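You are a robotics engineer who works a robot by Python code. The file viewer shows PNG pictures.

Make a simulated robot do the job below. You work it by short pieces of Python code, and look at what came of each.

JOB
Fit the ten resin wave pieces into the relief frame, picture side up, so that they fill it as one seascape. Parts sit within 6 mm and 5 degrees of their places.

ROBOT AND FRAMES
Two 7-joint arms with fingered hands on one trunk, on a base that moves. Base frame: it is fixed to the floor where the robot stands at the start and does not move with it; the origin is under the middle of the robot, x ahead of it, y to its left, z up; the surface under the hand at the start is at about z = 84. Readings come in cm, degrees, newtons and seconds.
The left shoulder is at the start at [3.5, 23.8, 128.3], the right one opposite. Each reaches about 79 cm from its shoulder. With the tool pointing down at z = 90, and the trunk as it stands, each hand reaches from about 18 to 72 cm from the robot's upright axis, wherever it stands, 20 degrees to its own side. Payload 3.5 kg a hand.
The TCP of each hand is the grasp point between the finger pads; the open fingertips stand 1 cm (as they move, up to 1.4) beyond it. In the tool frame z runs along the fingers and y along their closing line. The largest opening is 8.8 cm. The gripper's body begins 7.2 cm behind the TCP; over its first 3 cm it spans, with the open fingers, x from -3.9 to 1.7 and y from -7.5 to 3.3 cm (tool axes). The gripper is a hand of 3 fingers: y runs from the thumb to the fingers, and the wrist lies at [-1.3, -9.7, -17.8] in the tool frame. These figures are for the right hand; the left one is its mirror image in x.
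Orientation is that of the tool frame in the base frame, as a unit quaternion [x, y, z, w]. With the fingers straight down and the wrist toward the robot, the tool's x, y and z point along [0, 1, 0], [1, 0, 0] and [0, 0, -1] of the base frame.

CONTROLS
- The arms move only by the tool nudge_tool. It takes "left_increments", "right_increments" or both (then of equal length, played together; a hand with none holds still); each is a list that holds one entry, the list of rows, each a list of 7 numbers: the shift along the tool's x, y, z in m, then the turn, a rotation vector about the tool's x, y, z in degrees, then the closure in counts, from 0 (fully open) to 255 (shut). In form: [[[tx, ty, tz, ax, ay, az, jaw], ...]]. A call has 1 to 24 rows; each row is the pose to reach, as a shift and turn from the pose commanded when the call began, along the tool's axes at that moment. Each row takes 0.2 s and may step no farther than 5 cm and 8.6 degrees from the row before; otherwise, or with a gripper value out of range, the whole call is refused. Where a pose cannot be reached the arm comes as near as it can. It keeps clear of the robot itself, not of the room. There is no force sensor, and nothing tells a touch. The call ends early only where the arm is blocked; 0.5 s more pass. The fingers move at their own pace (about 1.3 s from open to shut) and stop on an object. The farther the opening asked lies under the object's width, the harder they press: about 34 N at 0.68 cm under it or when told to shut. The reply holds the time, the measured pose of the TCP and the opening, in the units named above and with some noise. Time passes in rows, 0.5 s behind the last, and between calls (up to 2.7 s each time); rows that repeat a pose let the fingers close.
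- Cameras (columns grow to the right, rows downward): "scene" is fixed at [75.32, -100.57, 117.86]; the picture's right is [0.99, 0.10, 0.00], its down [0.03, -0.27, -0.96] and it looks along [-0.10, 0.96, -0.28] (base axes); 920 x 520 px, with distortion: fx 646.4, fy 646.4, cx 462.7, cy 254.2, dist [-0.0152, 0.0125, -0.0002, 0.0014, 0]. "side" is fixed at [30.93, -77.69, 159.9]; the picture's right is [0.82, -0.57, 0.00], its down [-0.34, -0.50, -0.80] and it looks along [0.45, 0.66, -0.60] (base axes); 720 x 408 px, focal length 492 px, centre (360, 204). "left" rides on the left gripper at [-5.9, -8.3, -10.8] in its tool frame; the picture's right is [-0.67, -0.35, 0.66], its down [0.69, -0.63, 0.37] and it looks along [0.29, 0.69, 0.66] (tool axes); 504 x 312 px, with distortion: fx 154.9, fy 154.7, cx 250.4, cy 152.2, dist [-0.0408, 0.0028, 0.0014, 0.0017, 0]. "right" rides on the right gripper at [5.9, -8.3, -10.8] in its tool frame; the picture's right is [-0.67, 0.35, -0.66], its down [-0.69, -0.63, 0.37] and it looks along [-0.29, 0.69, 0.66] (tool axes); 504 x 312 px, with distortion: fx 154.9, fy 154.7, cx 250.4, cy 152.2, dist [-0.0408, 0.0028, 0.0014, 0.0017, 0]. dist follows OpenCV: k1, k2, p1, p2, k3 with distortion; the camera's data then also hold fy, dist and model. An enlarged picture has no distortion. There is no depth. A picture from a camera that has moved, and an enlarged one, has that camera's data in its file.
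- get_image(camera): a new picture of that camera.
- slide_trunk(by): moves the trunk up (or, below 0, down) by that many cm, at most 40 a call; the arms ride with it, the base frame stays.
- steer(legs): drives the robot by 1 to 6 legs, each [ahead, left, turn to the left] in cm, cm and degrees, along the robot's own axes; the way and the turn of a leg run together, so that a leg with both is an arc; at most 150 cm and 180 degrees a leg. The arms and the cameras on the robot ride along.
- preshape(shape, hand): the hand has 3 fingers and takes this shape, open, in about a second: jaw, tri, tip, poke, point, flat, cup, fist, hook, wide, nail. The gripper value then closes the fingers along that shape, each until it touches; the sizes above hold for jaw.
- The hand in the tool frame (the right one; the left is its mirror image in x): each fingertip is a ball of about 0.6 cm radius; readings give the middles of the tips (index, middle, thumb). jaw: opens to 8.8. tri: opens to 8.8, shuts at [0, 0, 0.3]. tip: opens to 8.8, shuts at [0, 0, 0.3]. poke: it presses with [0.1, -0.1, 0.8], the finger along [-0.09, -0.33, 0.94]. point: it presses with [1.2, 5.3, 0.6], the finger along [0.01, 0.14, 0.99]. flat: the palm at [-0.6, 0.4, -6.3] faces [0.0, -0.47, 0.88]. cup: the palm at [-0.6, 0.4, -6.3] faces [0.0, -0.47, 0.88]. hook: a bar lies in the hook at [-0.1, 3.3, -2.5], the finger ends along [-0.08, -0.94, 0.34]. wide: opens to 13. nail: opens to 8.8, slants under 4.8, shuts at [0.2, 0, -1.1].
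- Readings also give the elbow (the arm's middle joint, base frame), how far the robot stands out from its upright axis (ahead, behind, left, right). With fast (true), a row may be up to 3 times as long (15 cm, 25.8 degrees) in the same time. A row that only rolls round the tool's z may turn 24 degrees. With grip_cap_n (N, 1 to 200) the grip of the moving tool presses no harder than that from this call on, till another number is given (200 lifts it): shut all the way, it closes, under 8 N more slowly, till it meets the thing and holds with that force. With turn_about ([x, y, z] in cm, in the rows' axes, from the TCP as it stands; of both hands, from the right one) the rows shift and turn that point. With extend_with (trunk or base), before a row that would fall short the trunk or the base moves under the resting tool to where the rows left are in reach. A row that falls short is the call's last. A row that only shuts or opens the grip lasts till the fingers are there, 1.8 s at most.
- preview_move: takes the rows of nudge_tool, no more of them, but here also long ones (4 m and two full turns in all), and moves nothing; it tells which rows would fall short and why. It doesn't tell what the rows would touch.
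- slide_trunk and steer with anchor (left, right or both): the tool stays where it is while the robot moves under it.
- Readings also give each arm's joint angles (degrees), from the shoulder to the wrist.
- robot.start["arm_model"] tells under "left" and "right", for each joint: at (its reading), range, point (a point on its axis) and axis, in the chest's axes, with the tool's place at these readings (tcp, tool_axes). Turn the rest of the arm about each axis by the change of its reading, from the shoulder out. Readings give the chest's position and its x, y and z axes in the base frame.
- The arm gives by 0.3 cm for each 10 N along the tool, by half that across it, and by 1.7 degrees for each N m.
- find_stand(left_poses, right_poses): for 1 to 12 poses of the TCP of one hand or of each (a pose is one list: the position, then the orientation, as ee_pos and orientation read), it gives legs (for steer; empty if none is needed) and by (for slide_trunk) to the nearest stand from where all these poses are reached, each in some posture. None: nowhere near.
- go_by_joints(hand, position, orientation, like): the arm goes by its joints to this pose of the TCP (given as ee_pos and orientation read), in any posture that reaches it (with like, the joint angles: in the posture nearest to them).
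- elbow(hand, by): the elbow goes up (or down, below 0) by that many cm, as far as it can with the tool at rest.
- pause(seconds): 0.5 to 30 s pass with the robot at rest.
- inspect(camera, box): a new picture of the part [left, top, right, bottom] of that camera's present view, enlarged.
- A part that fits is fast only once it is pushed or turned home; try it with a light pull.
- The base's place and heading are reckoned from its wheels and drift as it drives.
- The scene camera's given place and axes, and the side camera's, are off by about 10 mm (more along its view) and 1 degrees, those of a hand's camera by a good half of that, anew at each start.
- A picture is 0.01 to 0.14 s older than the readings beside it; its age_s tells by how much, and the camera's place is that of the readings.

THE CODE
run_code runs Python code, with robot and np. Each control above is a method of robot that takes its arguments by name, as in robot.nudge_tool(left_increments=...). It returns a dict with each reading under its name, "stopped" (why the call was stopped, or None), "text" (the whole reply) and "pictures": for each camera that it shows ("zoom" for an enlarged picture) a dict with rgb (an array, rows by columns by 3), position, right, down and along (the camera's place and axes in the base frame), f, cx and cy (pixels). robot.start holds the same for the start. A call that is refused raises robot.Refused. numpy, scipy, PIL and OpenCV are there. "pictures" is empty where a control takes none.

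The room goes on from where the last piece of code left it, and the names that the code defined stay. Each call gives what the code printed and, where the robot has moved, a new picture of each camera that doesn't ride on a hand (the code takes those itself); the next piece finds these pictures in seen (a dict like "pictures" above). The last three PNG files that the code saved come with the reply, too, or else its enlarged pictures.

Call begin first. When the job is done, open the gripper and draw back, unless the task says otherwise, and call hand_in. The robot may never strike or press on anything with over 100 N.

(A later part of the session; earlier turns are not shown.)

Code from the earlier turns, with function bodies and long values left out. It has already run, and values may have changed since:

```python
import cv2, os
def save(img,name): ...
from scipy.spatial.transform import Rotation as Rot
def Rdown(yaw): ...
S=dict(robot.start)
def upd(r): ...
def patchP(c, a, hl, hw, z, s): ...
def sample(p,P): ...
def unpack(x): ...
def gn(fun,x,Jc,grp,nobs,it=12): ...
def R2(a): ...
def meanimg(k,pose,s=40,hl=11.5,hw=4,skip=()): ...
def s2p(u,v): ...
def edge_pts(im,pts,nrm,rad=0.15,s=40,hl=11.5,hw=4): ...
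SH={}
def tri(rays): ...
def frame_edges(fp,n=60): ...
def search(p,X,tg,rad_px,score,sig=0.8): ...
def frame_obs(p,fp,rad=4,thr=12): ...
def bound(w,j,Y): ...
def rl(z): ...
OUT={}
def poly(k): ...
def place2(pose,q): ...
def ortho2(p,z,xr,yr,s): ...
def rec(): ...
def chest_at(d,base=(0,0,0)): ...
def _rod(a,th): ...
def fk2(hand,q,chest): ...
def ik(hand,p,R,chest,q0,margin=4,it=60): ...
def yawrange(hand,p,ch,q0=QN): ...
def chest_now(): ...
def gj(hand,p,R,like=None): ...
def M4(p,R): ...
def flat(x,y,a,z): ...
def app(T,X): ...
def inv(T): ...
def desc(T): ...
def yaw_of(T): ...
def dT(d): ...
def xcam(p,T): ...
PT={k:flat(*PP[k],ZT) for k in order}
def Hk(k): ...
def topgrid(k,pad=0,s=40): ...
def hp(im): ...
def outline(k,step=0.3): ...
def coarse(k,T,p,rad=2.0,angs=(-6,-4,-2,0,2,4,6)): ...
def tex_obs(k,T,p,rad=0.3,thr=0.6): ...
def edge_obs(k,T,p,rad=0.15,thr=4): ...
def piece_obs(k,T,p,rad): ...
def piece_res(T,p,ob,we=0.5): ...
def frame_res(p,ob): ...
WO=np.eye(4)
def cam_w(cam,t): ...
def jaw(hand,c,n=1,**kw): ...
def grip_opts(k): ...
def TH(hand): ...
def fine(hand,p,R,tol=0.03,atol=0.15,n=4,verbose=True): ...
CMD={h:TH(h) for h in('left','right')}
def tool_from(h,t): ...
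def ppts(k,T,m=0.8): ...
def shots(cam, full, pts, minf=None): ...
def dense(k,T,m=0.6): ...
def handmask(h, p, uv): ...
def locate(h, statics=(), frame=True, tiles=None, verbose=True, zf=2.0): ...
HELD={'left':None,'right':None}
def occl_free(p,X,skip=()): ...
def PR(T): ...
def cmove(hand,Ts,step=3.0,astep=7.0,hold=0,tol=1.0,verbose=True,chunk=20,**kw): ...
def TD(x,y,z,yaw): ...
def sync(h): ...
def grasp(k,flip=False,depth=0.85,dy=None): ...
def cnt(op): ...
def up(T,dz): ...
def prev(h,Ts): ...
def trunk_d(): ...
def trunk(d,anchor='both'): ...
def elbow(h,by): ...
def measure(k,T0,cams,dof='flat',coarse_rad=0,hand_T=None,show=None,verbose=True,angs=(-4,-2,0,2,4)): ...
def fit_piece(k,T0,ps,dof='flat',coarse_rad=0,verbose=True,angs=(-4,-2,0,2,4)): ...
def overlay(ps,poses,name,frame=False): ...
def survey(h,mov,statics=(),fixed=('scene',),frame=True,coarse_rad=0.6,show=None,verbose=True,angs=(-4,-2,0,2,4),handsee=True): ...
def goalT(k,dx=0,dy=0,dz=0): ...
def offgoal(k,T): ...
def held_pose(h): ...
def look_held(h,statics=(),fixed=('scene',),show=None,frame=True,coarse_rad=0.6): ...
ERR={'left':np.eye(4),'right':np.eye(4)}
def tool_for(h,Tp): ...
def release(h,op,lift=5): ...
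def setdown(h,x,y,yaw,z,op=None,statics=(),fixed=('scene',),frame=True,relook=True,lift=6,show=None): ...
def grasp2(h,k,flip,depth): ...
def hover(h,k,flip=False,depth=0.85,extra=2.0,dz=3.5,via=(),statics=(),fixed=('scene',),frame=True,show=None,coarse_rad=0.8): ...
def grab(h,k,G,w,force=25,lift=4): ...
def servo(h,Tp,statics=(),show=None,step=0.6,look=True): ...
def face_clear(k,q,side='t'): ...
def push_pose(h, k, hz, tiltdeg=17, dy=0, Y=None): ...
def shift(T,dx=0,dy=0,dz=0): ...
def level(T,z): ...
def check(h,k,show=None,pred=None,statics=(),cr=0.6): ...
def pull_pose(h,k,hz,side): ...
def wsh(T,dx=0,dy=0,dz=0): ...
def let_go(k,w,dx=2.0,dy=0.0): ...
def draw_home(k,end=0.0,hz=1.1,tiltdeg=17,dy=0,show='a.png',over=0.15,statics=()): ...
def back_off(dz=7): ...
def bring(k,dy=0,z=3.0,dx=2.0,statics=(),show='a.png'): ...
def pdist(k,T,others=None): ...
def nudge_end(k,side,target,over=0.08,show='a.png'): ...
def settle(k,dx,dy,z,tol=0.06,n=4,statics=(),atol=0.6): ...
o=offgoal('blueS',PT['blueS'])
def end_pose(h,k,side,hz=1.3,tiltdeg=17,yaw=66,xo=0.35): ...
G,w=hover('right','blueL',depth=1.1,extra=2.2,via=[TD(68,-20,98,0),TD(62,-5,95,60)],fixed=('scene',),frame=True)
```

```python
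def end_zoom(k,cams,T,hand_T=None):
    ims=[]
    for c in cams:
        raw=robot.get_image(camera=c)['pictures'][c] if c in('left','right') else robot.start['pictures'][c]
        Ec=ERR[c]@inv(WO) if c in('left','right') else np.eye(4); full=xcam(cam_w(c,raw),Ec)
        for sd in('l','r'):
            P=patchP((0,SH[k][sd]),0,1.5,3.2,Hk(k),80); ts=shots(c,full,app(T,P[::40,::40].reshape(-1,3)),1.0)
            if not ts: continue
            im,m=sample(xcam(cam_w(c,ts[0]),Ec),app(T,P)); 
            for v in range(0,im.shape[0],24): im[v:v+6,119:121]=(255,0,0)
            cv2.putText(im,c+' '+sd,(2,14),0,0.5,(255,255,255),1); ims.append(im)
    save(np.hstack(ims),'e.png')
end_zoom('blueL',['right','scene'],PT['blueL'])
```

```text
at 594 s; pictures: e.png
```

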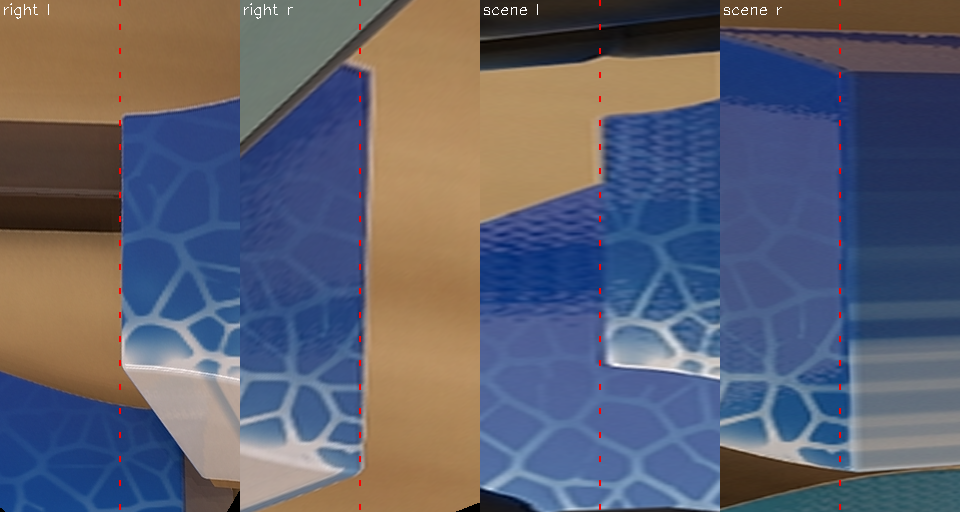

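```python
settle('blueL',1.85,0.02,2.9,n=3,tol=0.08)
o=offgoal('blueL',PT['blueL']); assert o[1]<0.13
settle('blueL',1.85,0.11,1.1,n=3)
servo('right',goalT('blueL',1.85,0.1,0.3),show='a.png')
o=offgoal('blueL',PT['blueL']); assert o[2]<0.45 and abs(o[1]-0.1)<0.15
```

```text
hand xyz 70.79 -34.57 90.27 yaw 5.66 pitch -1.07 roll 1.43 | true-read [0.07 0.07 0.02] [ 0.04  0.1  -0.02]
  blueL xyz 70.65 -34.06 88.40 yaw 3.86 pitch -0.11 roll -0.14 | coarse 0.00 | off goal [1.84 0.   2.9  0.3 ]
  obs ri/frame:0+41(0.07) ri/frame:0+27(0.26) ri/frame:0+14(0.02) ri/blueL:33+50(0.17) ri/blueL:25+10(0.20) sc/blueL:75+82(0.23)
 hand xyz 70.76 -34.42 88.48 yaw 5.58 pitch -1.09 roll 1.85 | true-read [ 0.01 -0.03 -0.01] [-0.04 -0.01  0.07]
  blueL xyz 70.63 -33.89 86.61 yaw 3.83 pitch -0.33 roll 0.29 | coarse 0.00 | off goal [1.84 0.18 1.11 0.26]
  obs ri/frame:0+44(0.02) ri/frame:0+44(0.02) ri/frame:0+5(0.02) ri/blueL:33+50(0.10) ri/blueL:25+9(0.09) sc/blueL:74+81(0.20)
 hand xyz 70.84 -34.58 88.44 yaw 5.08 pitch -0.50 roll 1.48 | true-read [ 0.02 -0.08  0.03] [ 0.16 -0.1   0.04]
  blueL xyz 70.72 -34.00 86.58 yaw 1.72 pitch 0.15 roll 0.01 | coarse 0.00 | off goal [ 1.92  0.06  1.08 -1.84]
  obs ri/frame:0+43(0.02) ri/frame:0+41(0.24) ri/frame:0+8(0.23) ri/blueL:34+51(0.12) ri/blueL:26+9(0.13) sc/blueL:74+77(0.19)
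 hand xyz 70.76 -34.45 88.49 yaw 6.50 pitch -0.82 roll 1.28 | true-read [ 0.02 -0.01  0.11] [-0.06 -0.03 -0.01]
  blueL xyz 70.64 -33.89 86.62 yaw 3.06 pitch -0.20 roll -0.30 | coarse 0.00 | off goal [ 1.85  0.18  1.12 -0.51]
  obs ri/frame:0+48(0.23) ri/frame:0+43(0.23) ri/frame:0+4(0.21) ri/blueL:34+51(0.12) ri/blueL:25+8(0.10) sc/blueL:77+84(0.21)
 hand xyz 70.85 -34.54 87.74 yaw 7.14 pitch -0.71 roll 1.85 | true-read [ 0.17 -0.07 -0.  ] [-0.02 -0.07  0.12]
  blueL xyz 70.72 -33.99 85.87 yaw 4.64 pitch -0.14 roll -0.00 | coarse 0.00 | off goal [1.92 0.07 0.37 1.07]
  obs ri/frame:0+52(0.03) ri/frame:0+56(0.23) ri/frame:0+4(0.25) ri/blueL:33+51(0.11) ri/blueL:24+8(0.06) sc/blueL:77+86(0.17)
at 598 s; pictures: scene, side, a.png
```

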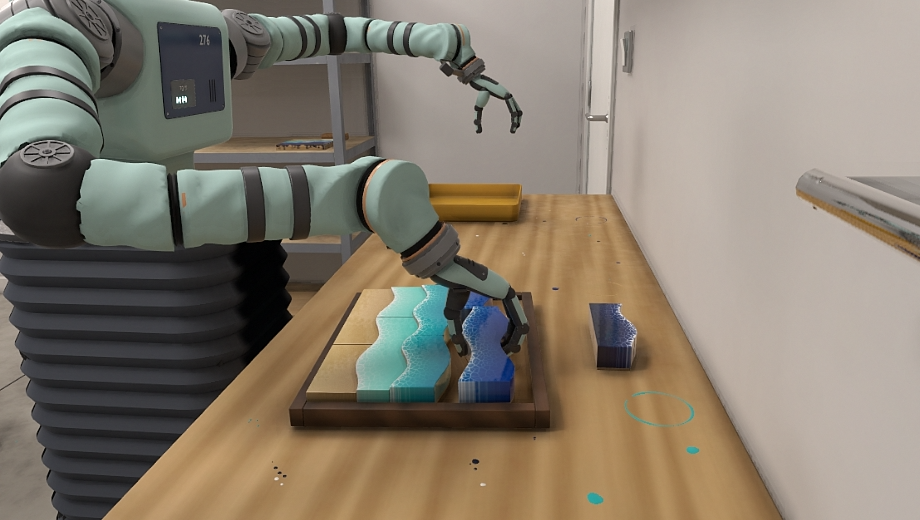

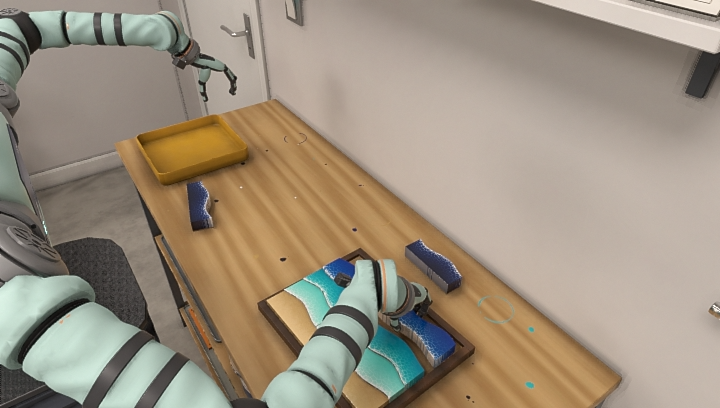

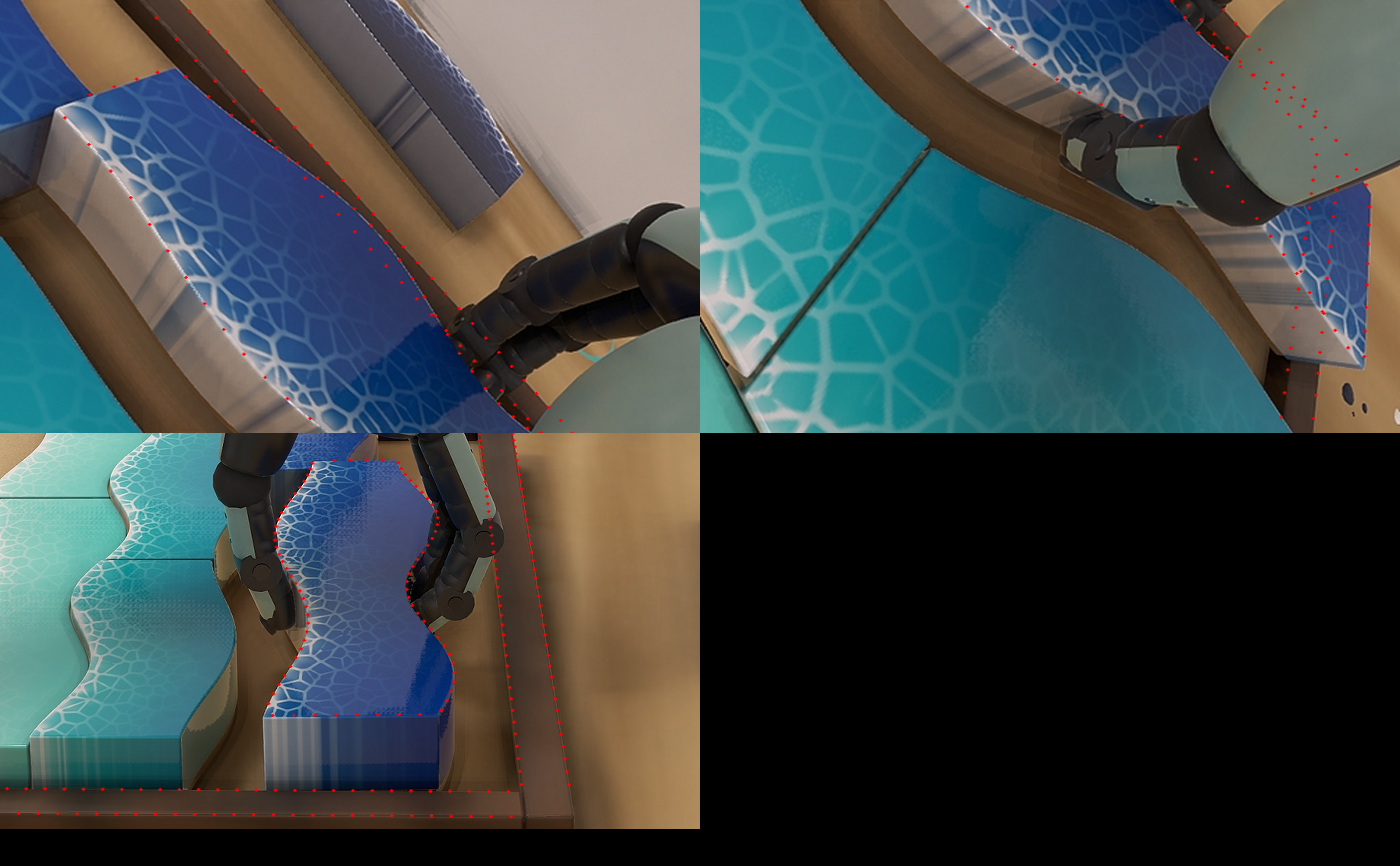

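```python
cmove('right',[up(CMD['right']@dT([0,0,0,0,0,0.4]),-0.37)],step=0.3,hold=1)
release('right',w+0.8,lift=5); PT['blueL']=goalT('blueL',1.9,0.08,0)
draw_home('blueL',end=-0.3,hz=1.5,over=0.08)
```

```text
right xyz 70.68 -34.46 87.38 yaw 6.62 pitch -0.63 roll 1.88 err [ 0.11 -0.1  -0.18] 0.43 elbow [ 35. -49. 108.] q [ 35.  56. -36.  91.  64. -61.  45.]
released 4.59
right xyz 70.68 -34.46 92.38 yaw 6.62 pitch -0.63 roll 1.88 err [ 0.07  0.13 -0.09] 0.45 elbow [ 35. -50. 110.] q [ 38.  60. -35.  96.  70. -67.  49.]
push [  2.504 -18.277] [-6.316  2.908  4.476]
 hand xyz 69.38 -32.65 91.20 yaw -14.61 pitch 17.13 roll 0.04 | true-read [ 0.12 -0.14 -0.08] [ 0.06 -0.04 -0.06]
  blueL xyz 70.71 -34.01 85.50 yaw 4.53 pitch 0.00 roll 0.00 | coarse 0.46 | off goal [1.9  0.05 0.   0.97]
  obs ri/frame:0+79(0.01) ri/frame:0+84(0.01) ri/blueL:57+60(0.13) sc/blueL:76+81(0.14)
 hand xyz 67.10 -32.90 88.73 yaw -13.64 pitch 17.14 roll -0.12 | true-read [ 0.07 -0.13 -0.05] [0.02 0.06 0.13]
  blueL xyz 68.91 -34.02 85.50 yaw 3.43 pitch 0.00 roll 0.00 | coarse 0.46 | off goal [ 0.11  0.14  0.   -0.14]
  obs ri/frame:0+67(0.02) ri/frame:0+82(0.01) ri/blueL:49+48(0.13) sc/blueL:75+74(0.16)
 hand xyz 66.61 -32.89 88.67 yaw -13.61 pitch 17.15 roll -0.10 | true-read [ 0.08 -0.13 -0.09] [0.   0.02 0.12]
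  blueL xyz 68.54 -34.04 85.50 yaw 3.63 pitch 0.00 roll 0.00 | coarse 0.80 | off goal [-0.26  0.14  0.    0.07]
  obs ri/frame:0+67(0.03) ri/frame:0+83(0.02) ri/blueL:47+44(0.14) sc/blueL:72+73(0.14)
[[0.48, 5.03, 0.16], [-0.88, 5.07, 0.28], [0.01, -5.05, 0.14]] [37.39, -48.08, 109.74]
at 617 s; pictures: scene, side, a.png
```

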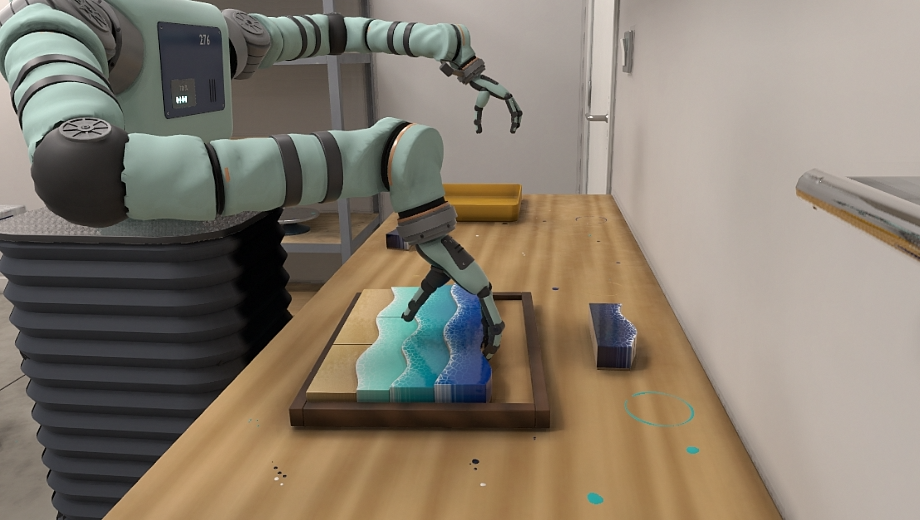

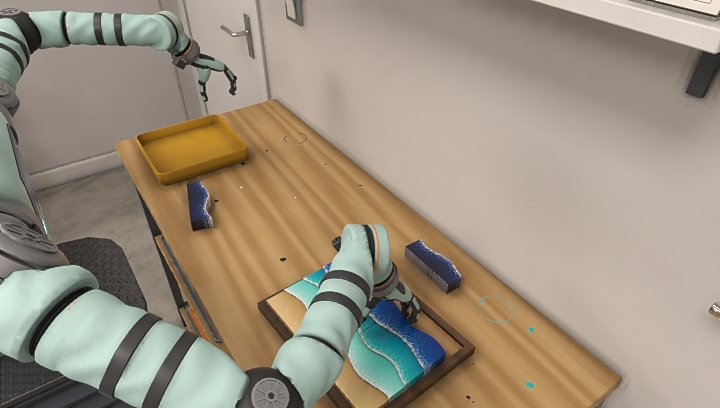

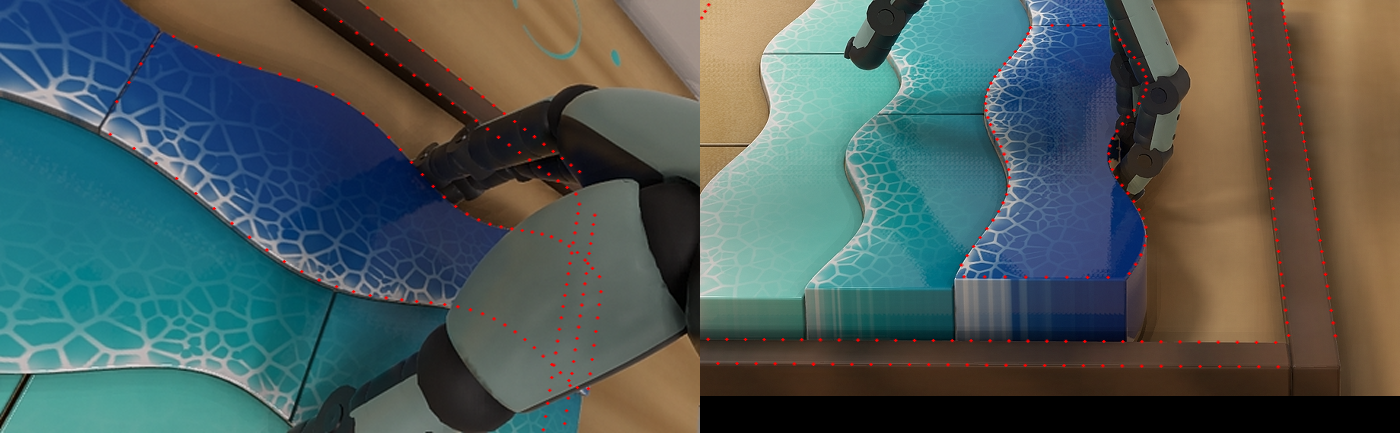

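```python
back_off()
cmove('right',[TD(64,-46,106,0)])
trunk(-3)
gj('left',[58,28,100],Rdown(-15)); sync('left'); ERR['left']=np.eye(4)
G,w=hover('left','navyL',flip=True,depth=1.2,extra=2.0,fixed=('scene','side'),frame=False)
grab('left','navyL',G,w,force=15,lift=4)
look_held('left',fixed=('scene','side'),frame=False,show='a.png')
end_zoom('navyL',['left','side'],PT['navyL'])
```

```text
right xyz 64.00 -46.00 106.00 yaw 0.00 pitch 0.00 roll -0.00 err [-0.17 -0.2   0.11] 0.2 elbow [ 27. -56. 121.] q [ 25.  87. -13. 106.  95. -75.  48.]
trunk -3.0 None [] L [68.23, 39.95, 104.09] [ 31.  49. 126.] R [64.01, -46.09, 105.99] [ 26. -56. 122.]
ik [  14.   26.   12.  124.   78. -122.   40.] 0.01 elbow [27. 35. 99.]
None [57.93, 27.99, 100.05] [13.0, 32.0, 9.6, 124.0, 79.3, -117.6, 41.7] [26.9, 37.01, 100.13]
left xyz 52.93 23.22 89.60 yaw -24.05 pitch 0.00 roll 0.00 err [-0.14 -0.01  0.42] 0.38 elbow [18. 32. 96.] q [ -2.  21.   3. 126.  63. -99.  19.]
 hand xyz 52.97 23.07 89.75 yaw -23.65 pitch 0.15 roll -0.00 | true-read [-0.09 -0.11 -0.02] [-0.03  0.   -0.  ]
  navyL xyz 52.70 23.23 84.00 yaw 163.85 pitch 0.00 roll 0.00 | coarse 0.92 | off goal [-17.56  46.38  -1.5  160.63]
  obs le/navyL:48+70(0.08) sc/navyL:50+76(0.12) si/navyL:63+78(0.05)
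left xyz 53.03 23.33 86.12 yaw -24.05 pitch 0.01 roll 0.03 err [-0.07  0.07  0.  ] 0.41 elbow [17. 31. 96.] q [ -5.  19.   2. 120.  58. -90.  10.]
grip 4.29 expected 4.66 [[-0.48, 2.46, 0.29], [0.89, 2.73, 0.31], [0.06, -2.92, 0.27]]
left xyz 53.03 23.33 90.12 yaw -24.05 pitch 0.01 roll 0.03 err [-0.12  0.02  0.12] 0.41 elbow [19. 32. 96.] q [  -3.   21.    4.  126.   64. -100.   18.]
after lift 3.97
 hand xyz 52.96 23.27 90.04 yaw -24.21 pitch -0.33 roll 0.24 | true-read [ 0.03 -0.14  0.03] [-0.03  0.01  0.01]
  navyL xyz 52.65 23.29 87.96 yaw 163.69 pitch -0.01 roll 0.17 | coarse 0.78 | off goal [-17.6   46.44   2.46 160.47]
  obs le/navyL:43+60(0.10) sc/navyL:23+63(0.12) si/navyL:63+75(0.09)
at 636 s; pictures: scene, side, a.png, e.png
```

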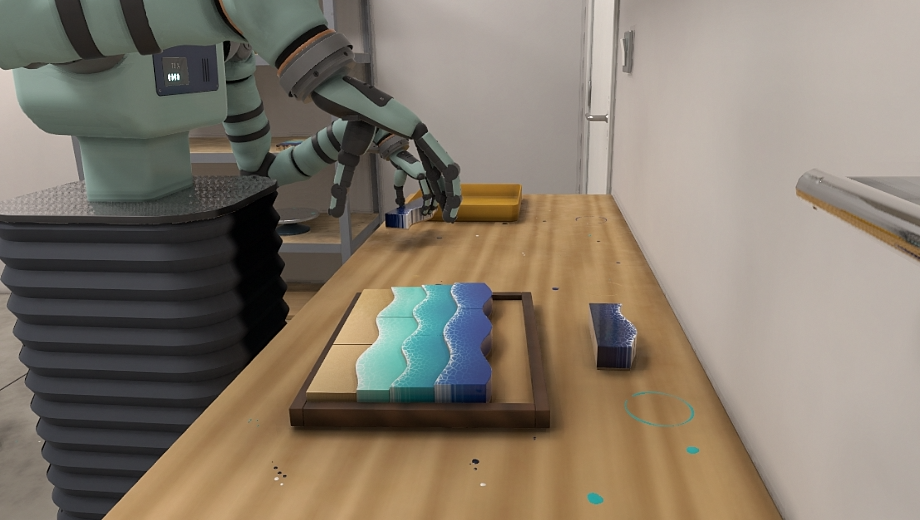

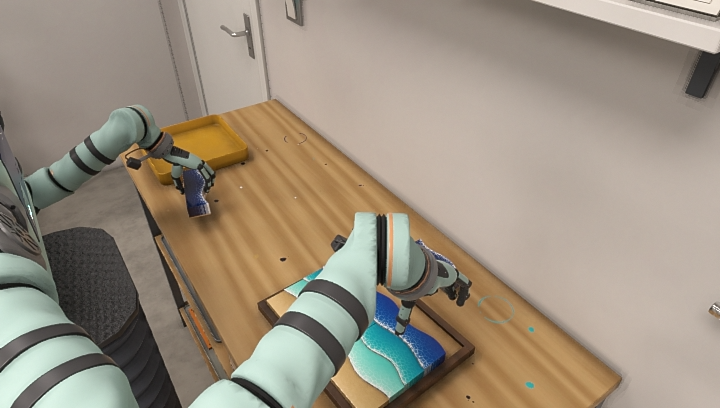

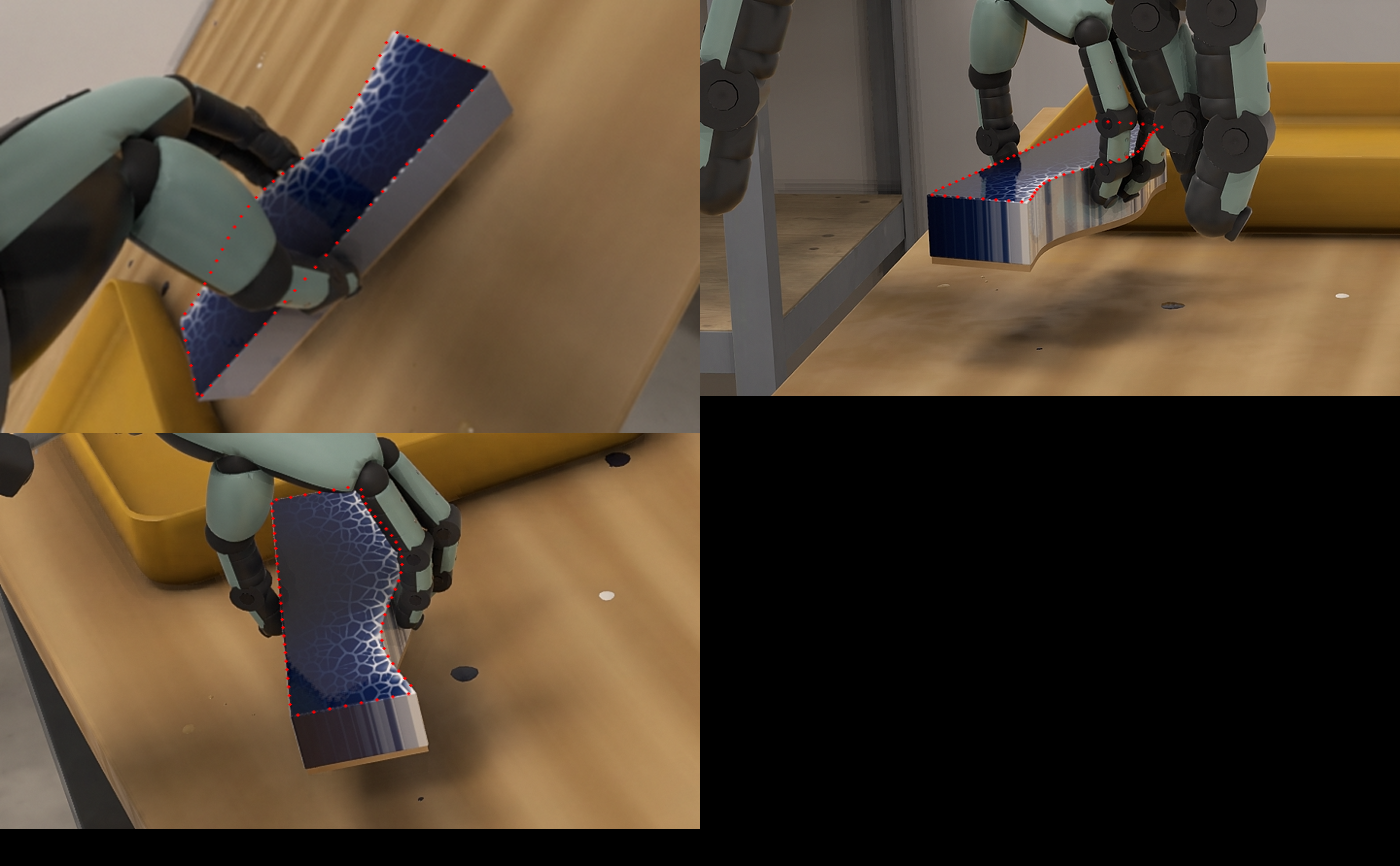

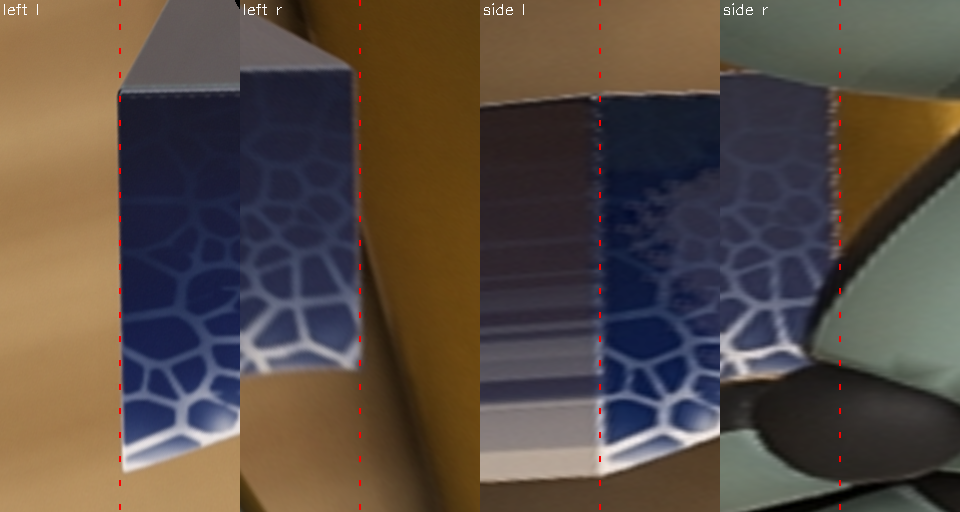

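```python
def quick(h,k,n=5,dt=0.5):
    for i in range(n):
        raw=robot.get_image(camera=h)['pictures'][h]; full=cam_w(h,raw); Tr=tool_from(h,raw); T0=Tr@HELD[h][1]
        ps=[(h,cam_w(h,t)) for t in shots(h,full,dense(k,T0,0.6),1.3)]
        T=fit_piece(k,T0,ps,'full',0,False); print(S['clock'],desc(inv(T)@Tr@inv(TD(0,0,0,0))),S[h+'_opening'],S[h+'_fingertips'])
        if dt: upd(robot.pause(seconds=dt))
quick('left','navyL',3,0); quick('left','navyL',6,0.5)
```

```text
633.5 xyz -0.32 -0.06 2.09 yaw 171.53 pitch -0.18 roll 0.29 3.97 [[-0.63, 2.55, 0.35], [0.89, 2.73, 0.31], [0.01, -2.86, 0.18]]
633.5 xyz -0.32 -0.06 2.08 yaw 171.53 pitch -0.17 roll 0.29 3.97 [[-0.63, 2.55, 0.35], [0.89, 2.73, 0.31], [0.01, -2.86, 0.18]]
633.5 xyz -0.32 -0.06 2.08 yaw 171.53 pitch -0.19 roll 0.30 3.97 [[-0.63, 2.55, 0.35], [0.89, 2.73, 0.31], [0.01, -2.86, 0.18]]
633.5 xyz -0.32 -0.06 2.08 yaw 171.55 pitch -0.20 roll 0.32 3.97 [[-0.63, 2.55, 0.35], [0.89, 2.73, 0.31], [0.01, -2.86, 0.18]]
642.8 xyz -0.32 -0.05 2.08 yaw 171.53 pitch -0.17 roll 0.29 3.98 [[-0.55, 2.41, 0.28], [0.89, 2.73, 0.31], [0.01, -2.94, 0.18]]
644.2 xyz -0.32 -0.05 2.09 yaw 171.53 pitch -0.20 roll 0.29 3.98 [[-0.55, 2.41, 0.28], [0.89, 2.73, 0.31], [0.01, -2.94, 0.18]]
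645.6 xyz -0.32 -0.06 2.09 yaw 171.54 pitch -0.18 roll 0.30 3.98 [[-0.55, 2.41, 0.28], [0.89, 2.73, 0.31], [0.01, -2.94, 0.18]]
647.0 xyz -0.33 -0.08 2.09 yaw 170.80 pitch -0.11 roll 0.38 3.98 [[-0.55, 2.41, 0.28], [0.89, 2.73, 0.31], [-0.15, -2.91, 0.22]]
648.5 xyz -0.32 -0.06 2.09 yaw 171.38 pitch -0.14 roll 0.30 3.98 [[-0.55, 2.41, 0.28], [0.89, 2.73, 0.31], [-0.03, -2.94, 0.12]]
at 650 s; pictures: scene, side, 1383_zoom.png, 1386_zoom.png, 1389_zoom.png
```

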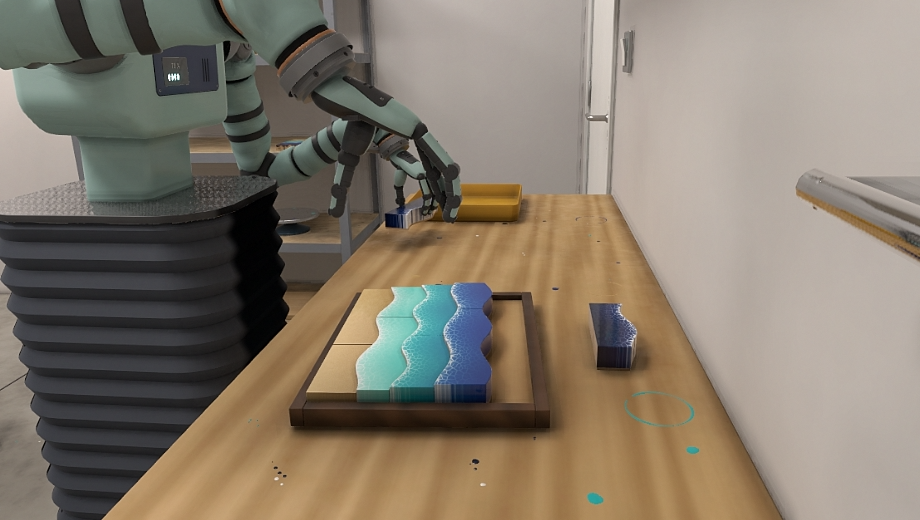

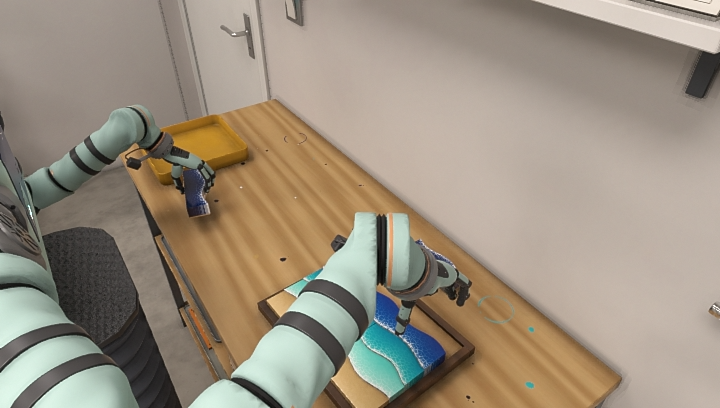

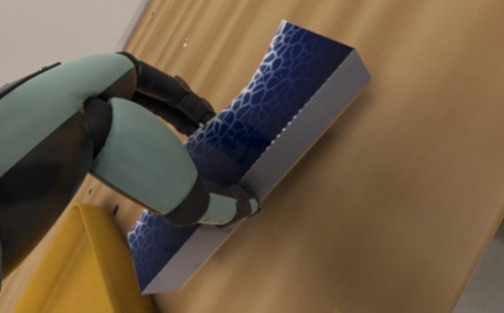

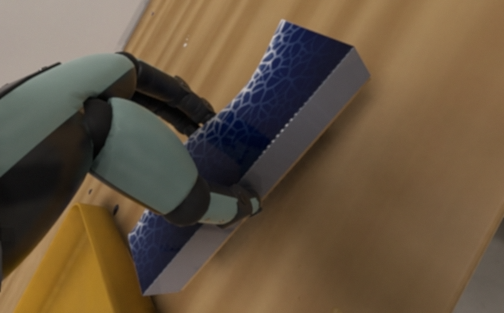

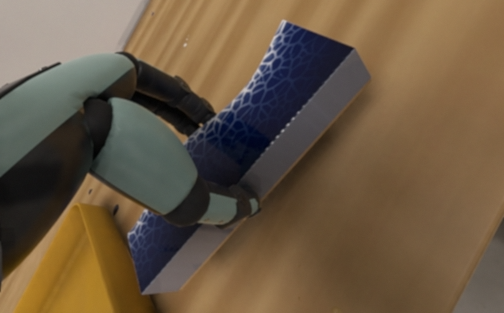

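```python
ERR['left']=np.eye(4); sync('left')
Tt=tool_for('left',flat(62,-1,70,84)); assert prev('left',[TD(58,12,94,-60),up(Tt,3),Tt])
cmove('left',[TD(58,12,94,-60),up(Tt,3)],step=2.5,hold=1)
look_held('left',fixed=('scene','side'))
setdown('left',62,-1,70,84,relook=False,op=6.6)
cmove('left',[TD(64,15,99,-50),TD(66,40,104,0)],step=3)
gj('right',[66,-30,102],Rdown(20)); sync('right')
trunk(-6)
ERR['right']=np.eye(4)
G,w=hover('right','navyL',depth=0.45,extra=1.8,dz=2.5,via=[TD(63,-5,96,55)],fixed=('scene',),frame=True,show='a.png')
end_zoom('navyL',['right','scene'],PT['navyL'])
```

```text
left xyz 61.96 -1.32 89.08 yaw -117.89 pitch -0.32 roll 0.40 err [-0.04 -0.06  0.25] 0.26 elbow [ 43.  22. 105.] q [  48.   11.  -28.   65.  106. -114.  -43.]
 hand xyz 61.83 -1.54 89.22 yaw -118.26 pitch -0.92 roll 0.26 | true-read [-0.18 -0.15  0.16] [-0.34  0.22 -0.4 ]
  navyL xyz 61.92 -1.27 87.09 yaw 70.22 pitch 0.46 roll 0.38 | coarse 0.81 | off goal [-9.72 21.4   1.59 67.01]
  obs le/frame:0+42(1.28) le/navyL:43+59(0.19) sc/navyL:42+68(0.12) si/navyL:47+71(0.11)
left xyz 62.08 -1.12 87.18 yaw -118.09 pitch -0.01 roll 0.61 err [-0.01  0.02  0.1 ] 0.3 elbow [ 42.  22. 105.] q [  47.   10.  -28.   62.  103. -111.  -47.]
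left xyz 62.08 -1.11 85.98 yaw -118.09 pitch -0.01 roll 0.61 err [-0.05  0.07  0.31] 0.3 elbow [ 42.  21. 105.] q [  47.    9.  -28.   60.  102. -110.  -50.]
released 6.68
left xyz 62.08 -1.11 91.98 yaw -118.09 pitch -0.01 roll 0.61 err [-0.09 -0.08  0.35] 0.3 elbow [ 44.  23. 107.] q [  51.   15.  -32.   69.  112. -112.  -39.]
left xyz 66.00 40.00 104.00 yaw 0.00 pitch 0.00 roll 0.00 err [-0.14  0.03  0.24] 0.46 elbow [ 30.  46. 111.] q [ 23.  58.   2. 100.  82. -95.  42.]
ik [  30.   25.    5.  108.   75. -120.   36.] 0.0 elbow [ 35. -38. 102.]
None [65.94, -30.0, 102.03] [29.4, 36.3, -2.9, 108.5, 78.3, -109.9, 40.4] [34.87, -43.34, 104.27]
trunk -6.0 None [] L [65.77, 40.15, 104.24] [ 30.  47. 110.] R [65.81, -30.01, 102.08] [ 36. -44. 103.]
right xyz 61.97 -1.24 89.35 yaw 62.10 pitch 0.00 roll 0.00 err [ 0.15 -0.14 -0.01] 0.29 elbow [ 39. -30.  99.] q [ 39.  14. -33.  95.  68. -91.  14.]
 hand xyz 62.18 -1.26 89.39 yaw 62.24 pitch -0.20 roll -0.29 | true-read [ 0.07  0.16 -0.02] [ 0.01 -0.   -0.01]
  navyL xyz 62.12 -0.92 84.00 yaw 70.27 pitch 0.00 roll 0.00 | coarse 0.73 | off goal [-9.5  21.74 -1.5  67.06]
  obs ri/navyL:41+63(0.06) sc/navyL:52+75(0.13)
at 677 s; pictures: scene, side, a.png, e.png
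```

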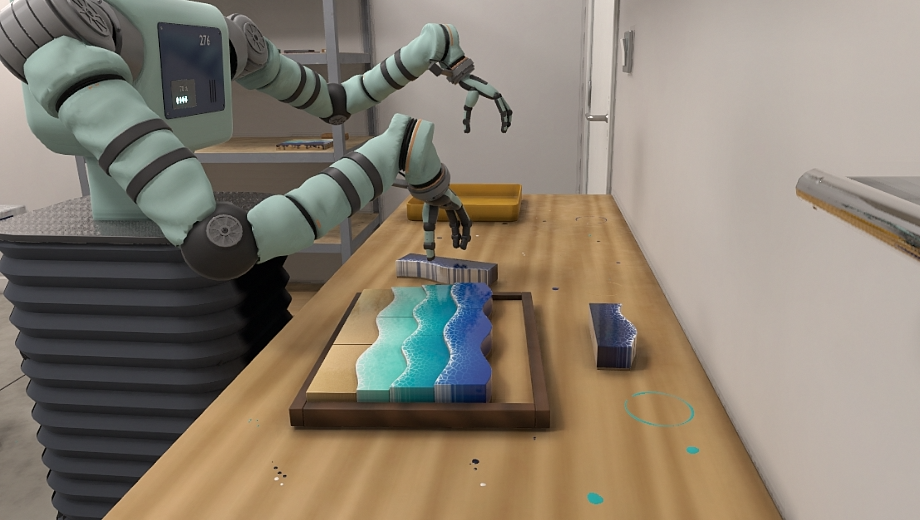

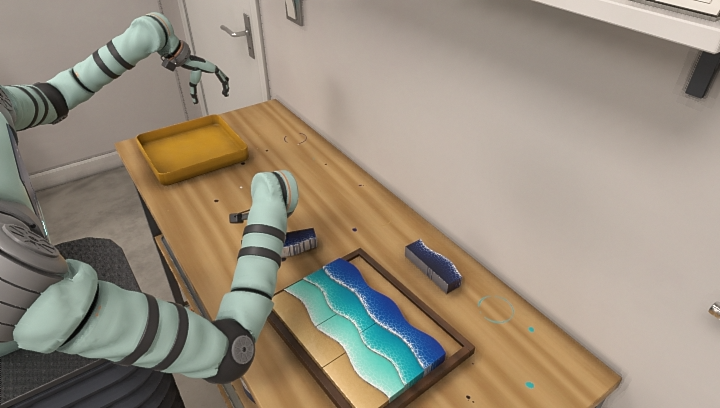

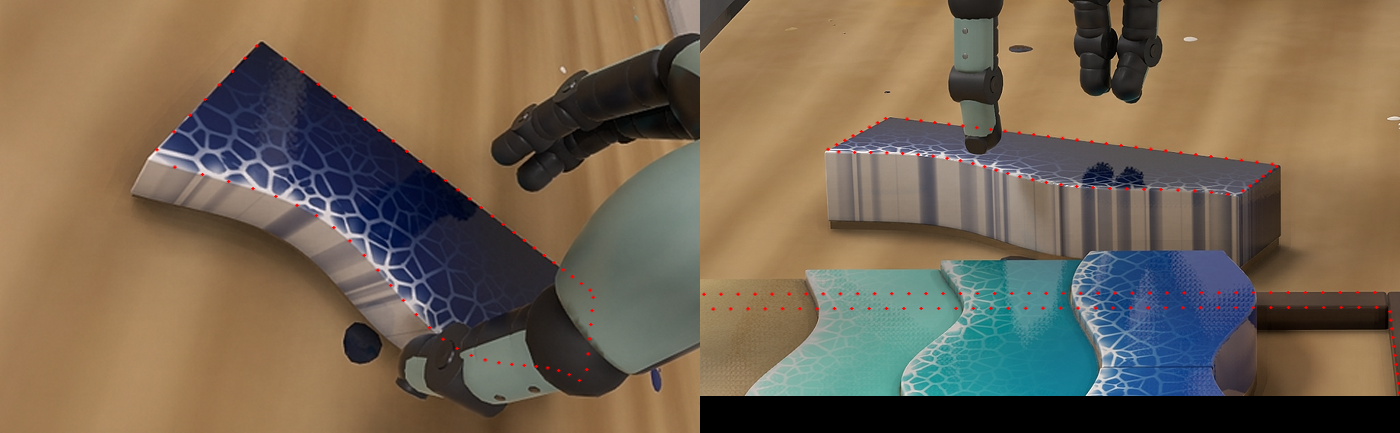

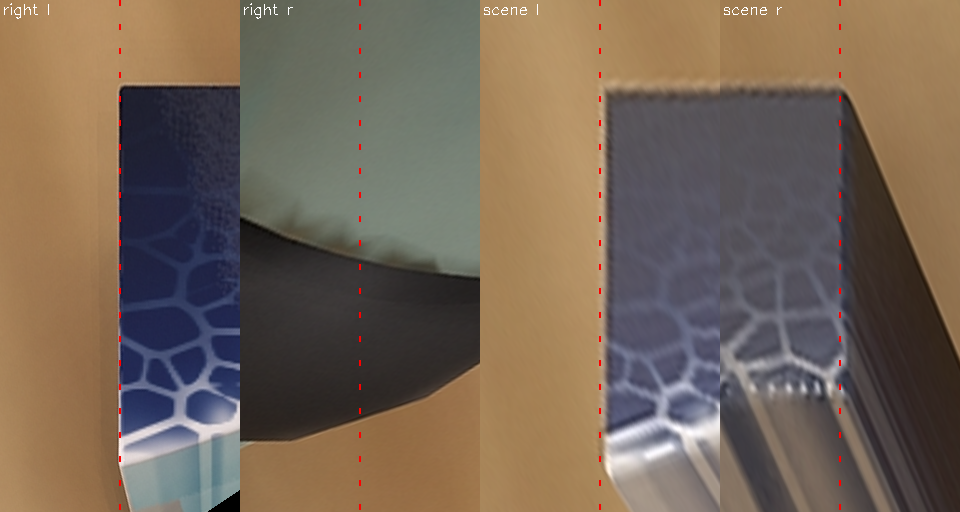

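```python
def high_grasp(k,dth=0.38,tl=4):
    G,w=grasp2('right',k,False,dth+0.1); th=app(G,[[0,-w/2-0.35,0.2]])[0]
    ax=G[:3,0]; Rr=M4([0,0,0],Rot.from_rotvec(ax*np.radians(tl)))
    return M4(th,np.eye(3))@Rr@M4(-th,np.eye(3))@G,w
G,w=high_grasp('navyL'); print(app(G,[[0,-w/2-.35,.2],[0.5,w/2+.35,.3],[-.9,w/2+.35,.3]]))
Tg=inv(ERR['right'])@PT['navyL']@G
cmove('right',[up(Tg,1.5),Tg],step=0.8,hold=1); sync('right')
Th,Tr=check('right','navyL',cr=0); ERR['right']=Th@inv(Tr); print('tips in piece',app(inv(PT['navyL'])@Th,S['right_fingertips']))
Tg=inv(ERR['right'])@PT['navyL']@G
cmove('right',[Tg],hold=1)
jaw('right',255,2,grip_cap_n=12); print(S['right_opening'],S['right_fingertips'])
HELD['right']=('navyL',inv(G))
cmove('right',[up(Tg,0.8)],step=0.4,hold=2); print(S['right_opening'],S['right_fingertips'])
look_held('right',show='a.png'); print('tips in piece',app(inv(HELD['right'][1]),S['right_fingertips']))
def thumb_zoom(name='z1.png',cams=('scene','right')):
    X=app(ERR['right']@CMD['right'],[S['right_fingertips'][2]])[0]; ims=[]
    for c in cams:
        raw=robot.get_image(camera=c)['pictures'][c] if c=='right' else robot.start['pictures'][c]
        pts=X+np.array([[i,j,l] for i in(-2,2) for j in(-2,2) for l in(-2,2)])
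        t=shots(c,cam_w(c,raw),pts,1.0)[0]; ims.append(cv2.resize(t['rgb'],(760,440),interpolation=cv2.INTER_CUBIC))
    save(np.hstack(ims),name)
thumb_zoom()
```

```text
[[-2.883  0.313  2.62 ]
 [ 2.47   0.075  2.147]
 [ 2.278 -1.312  2.147]]
right xyz 62.03 -1.32 86.66 yaw 62.38 pitch 4.01 roll -0.00 err [ 0.14  0.21 -0.07] 0.37 elbow [ 40. -29.  99.] q [ 40.  12. -35.  89.  67. -91.  14.]
 hand xyz 62.07 -1.09 86.58 yaw 62.24 pitch 4.11 roll 0.31 | true-read [-0.12  0.    0.05] [-0.   -0.01  0.01]
  navyL xyz 62.12 -0.92 84.00 yaw 70.24 pitch 0.00 roll 0.00 | coarse 0.00 | off goal [-9.5  21.74 -1.5  67.03]
  obs ri/navyL:38+52(0.05) sc/navyL:41+72(0.13)
tips in piece [[ 3.658 -0.055  1.852]
 [ 3.469 -1.413  2.015]
 [-4.045  0.541  2.675]]
right xyz 62.22 -1.15 86.58 yaw 62.34 pitch 4.00 roll 0.01 err [ 0.02 -0.12 -0.13] 0.31 elbow [ 40. -29.  99.] q [ 40.  12. -35.  90.  66. -91.  13.]
4.3 [[0.49, 2.71, 0.21], [-0.92, 3.03, 0.3], [-0.02, -2.71, 0.19]]
right xyz 62.22 -1.15 87.38 yaw 62.34 pitch 4.00 roll 0.01 err [ 0.11 -0.12  0.1 ] 0.21 elbow [ 40. -29.  99.] q [ 40.  13. -35.  90.  67. -92.  15.]
4.3 [[0.49, 2.71, 0.21], [-0.92, 3.03, 0.3], [-0.02, -2.71, 0.19]]
 hand xyz 62.18 -1.19 87.40 yaw 62.16 pitch 3.91 roll -0.03 | true-read [ 0.09 -0.01 -0.04] [-0.01 -0.01  0.01]
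  navyL xyz 62.08 -1.15 84.78 yaw 70.30 pitch 0.38 roll -0.16 | coarse 0.56 | off goal [-9.55 21.52 -0.72 67.09]
  obs ri/navyL:35+52(0.09) sc/navyL:37+74(0.12)
tips in piece [[ 2.707 -0.014  2.251]
 [ 2.818 -1.454  2.137]
 [-2.72   0.245  2.606]]
at 681 s; pictures: scene, side, a.png, z1.png
```

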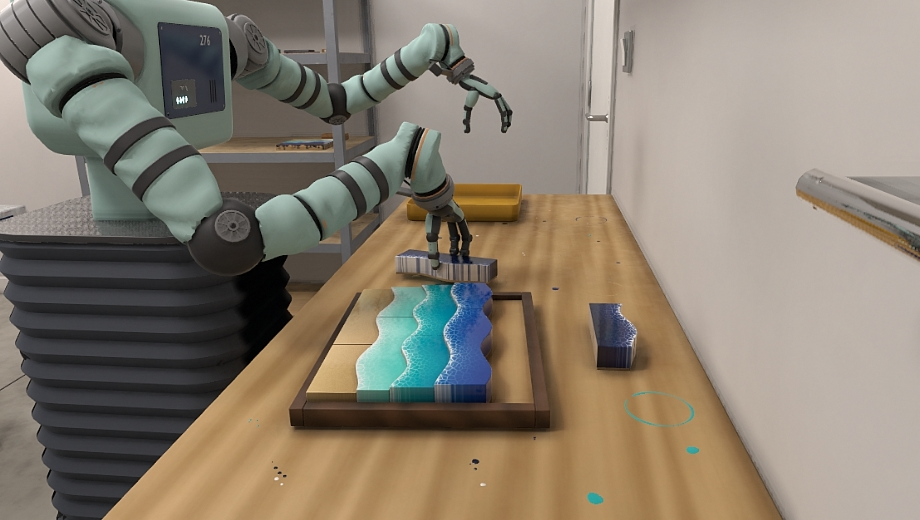

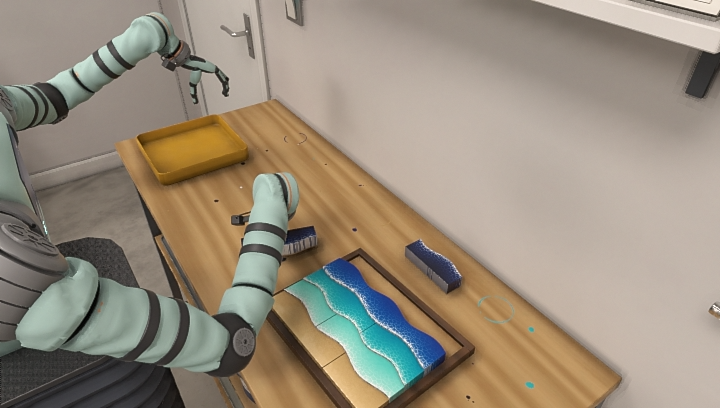

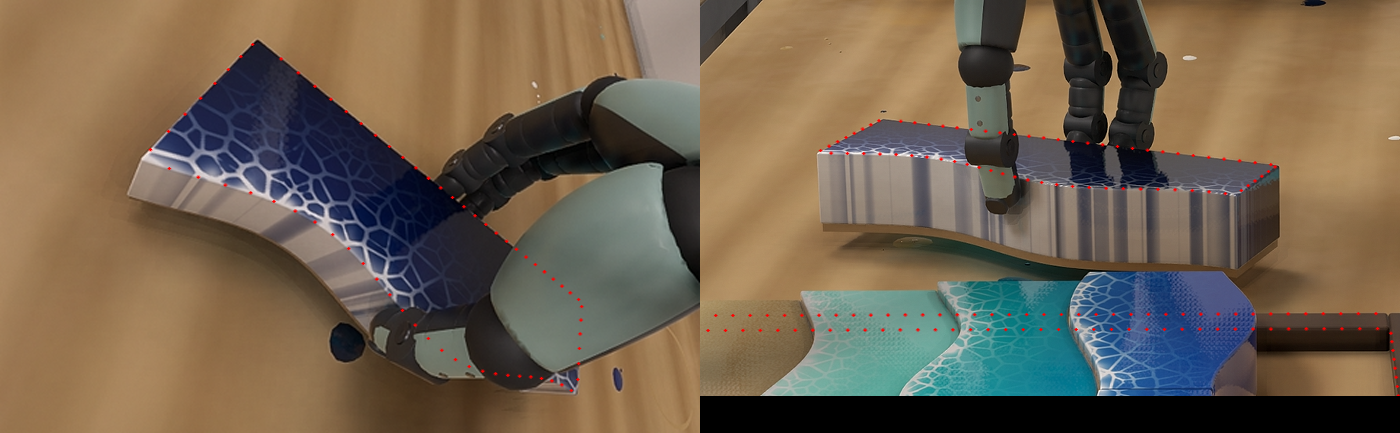

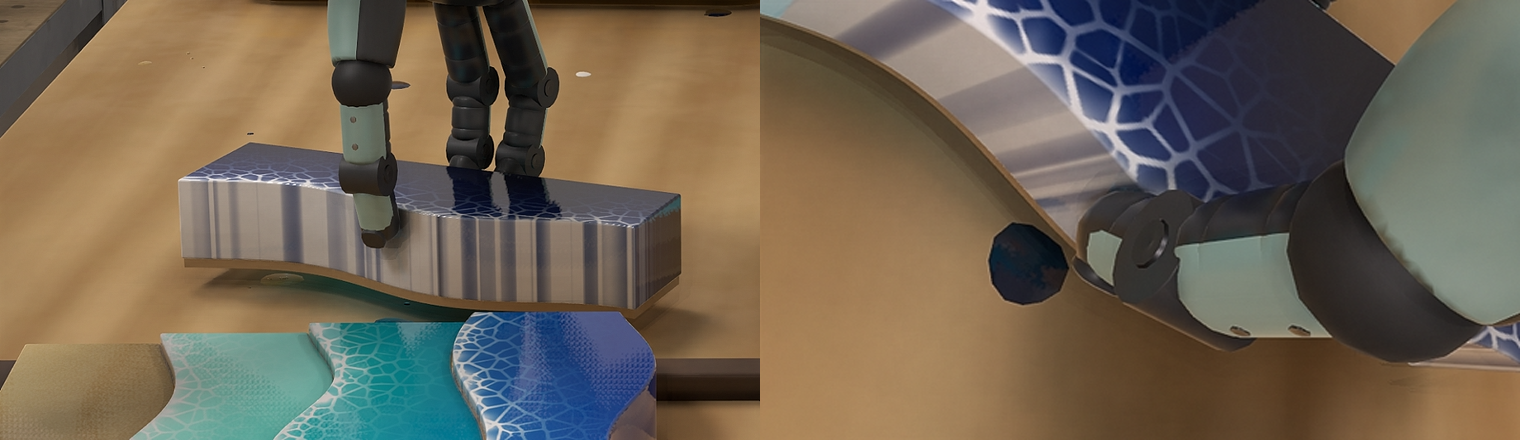

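```python
Tt=tool_for('right',flat(72,0,3,85.0))
assert prev('right',[Tt])
cmove('right',[Tt],step=1.5,astep=5,hold=1)
upd(robot.pause(seconds=8))
look_held('right',frame=False); print('tips in piece',app(inv(HELD['right'][1]),S['right_fingertips']),S['right_opening'])
thumb_zoom()
```

```text
right xyz 71.89 -0.11 87.67 yaw -5.13 pitch 3.57 roll 0.20 err [ 0.09  0.13 -0.04] 0.11 elbow [ 44. -23. 104.] q [ 57.   4. -44.  66.  41. -96.  88.]
 hand xyz 72.10 -0.08 87.69 yaw -4.82 pitch 3.44 roll 0.20 | true-read [ 0.19 -0.04 -0.09] [ 0.   -0.   -0.01]
  navyL xyz 72.10 0.01 84.99 yaw 3.08 pitch 0.64 roll 0.54 | coarse 0.49 | off goal [ 0.52 22.11 -0.51 -0.13]
  obs ri/navyL:34+52(0.11) sc/navyL:50+78(0.13)
tips in piece [[ 2.703  0.09   2.178]
 [ 2.683 -1.26   2.316]
 [-2.652  0.311  2.644]] 4.17
at 692 s; pictures: scene, side, z1.png
```

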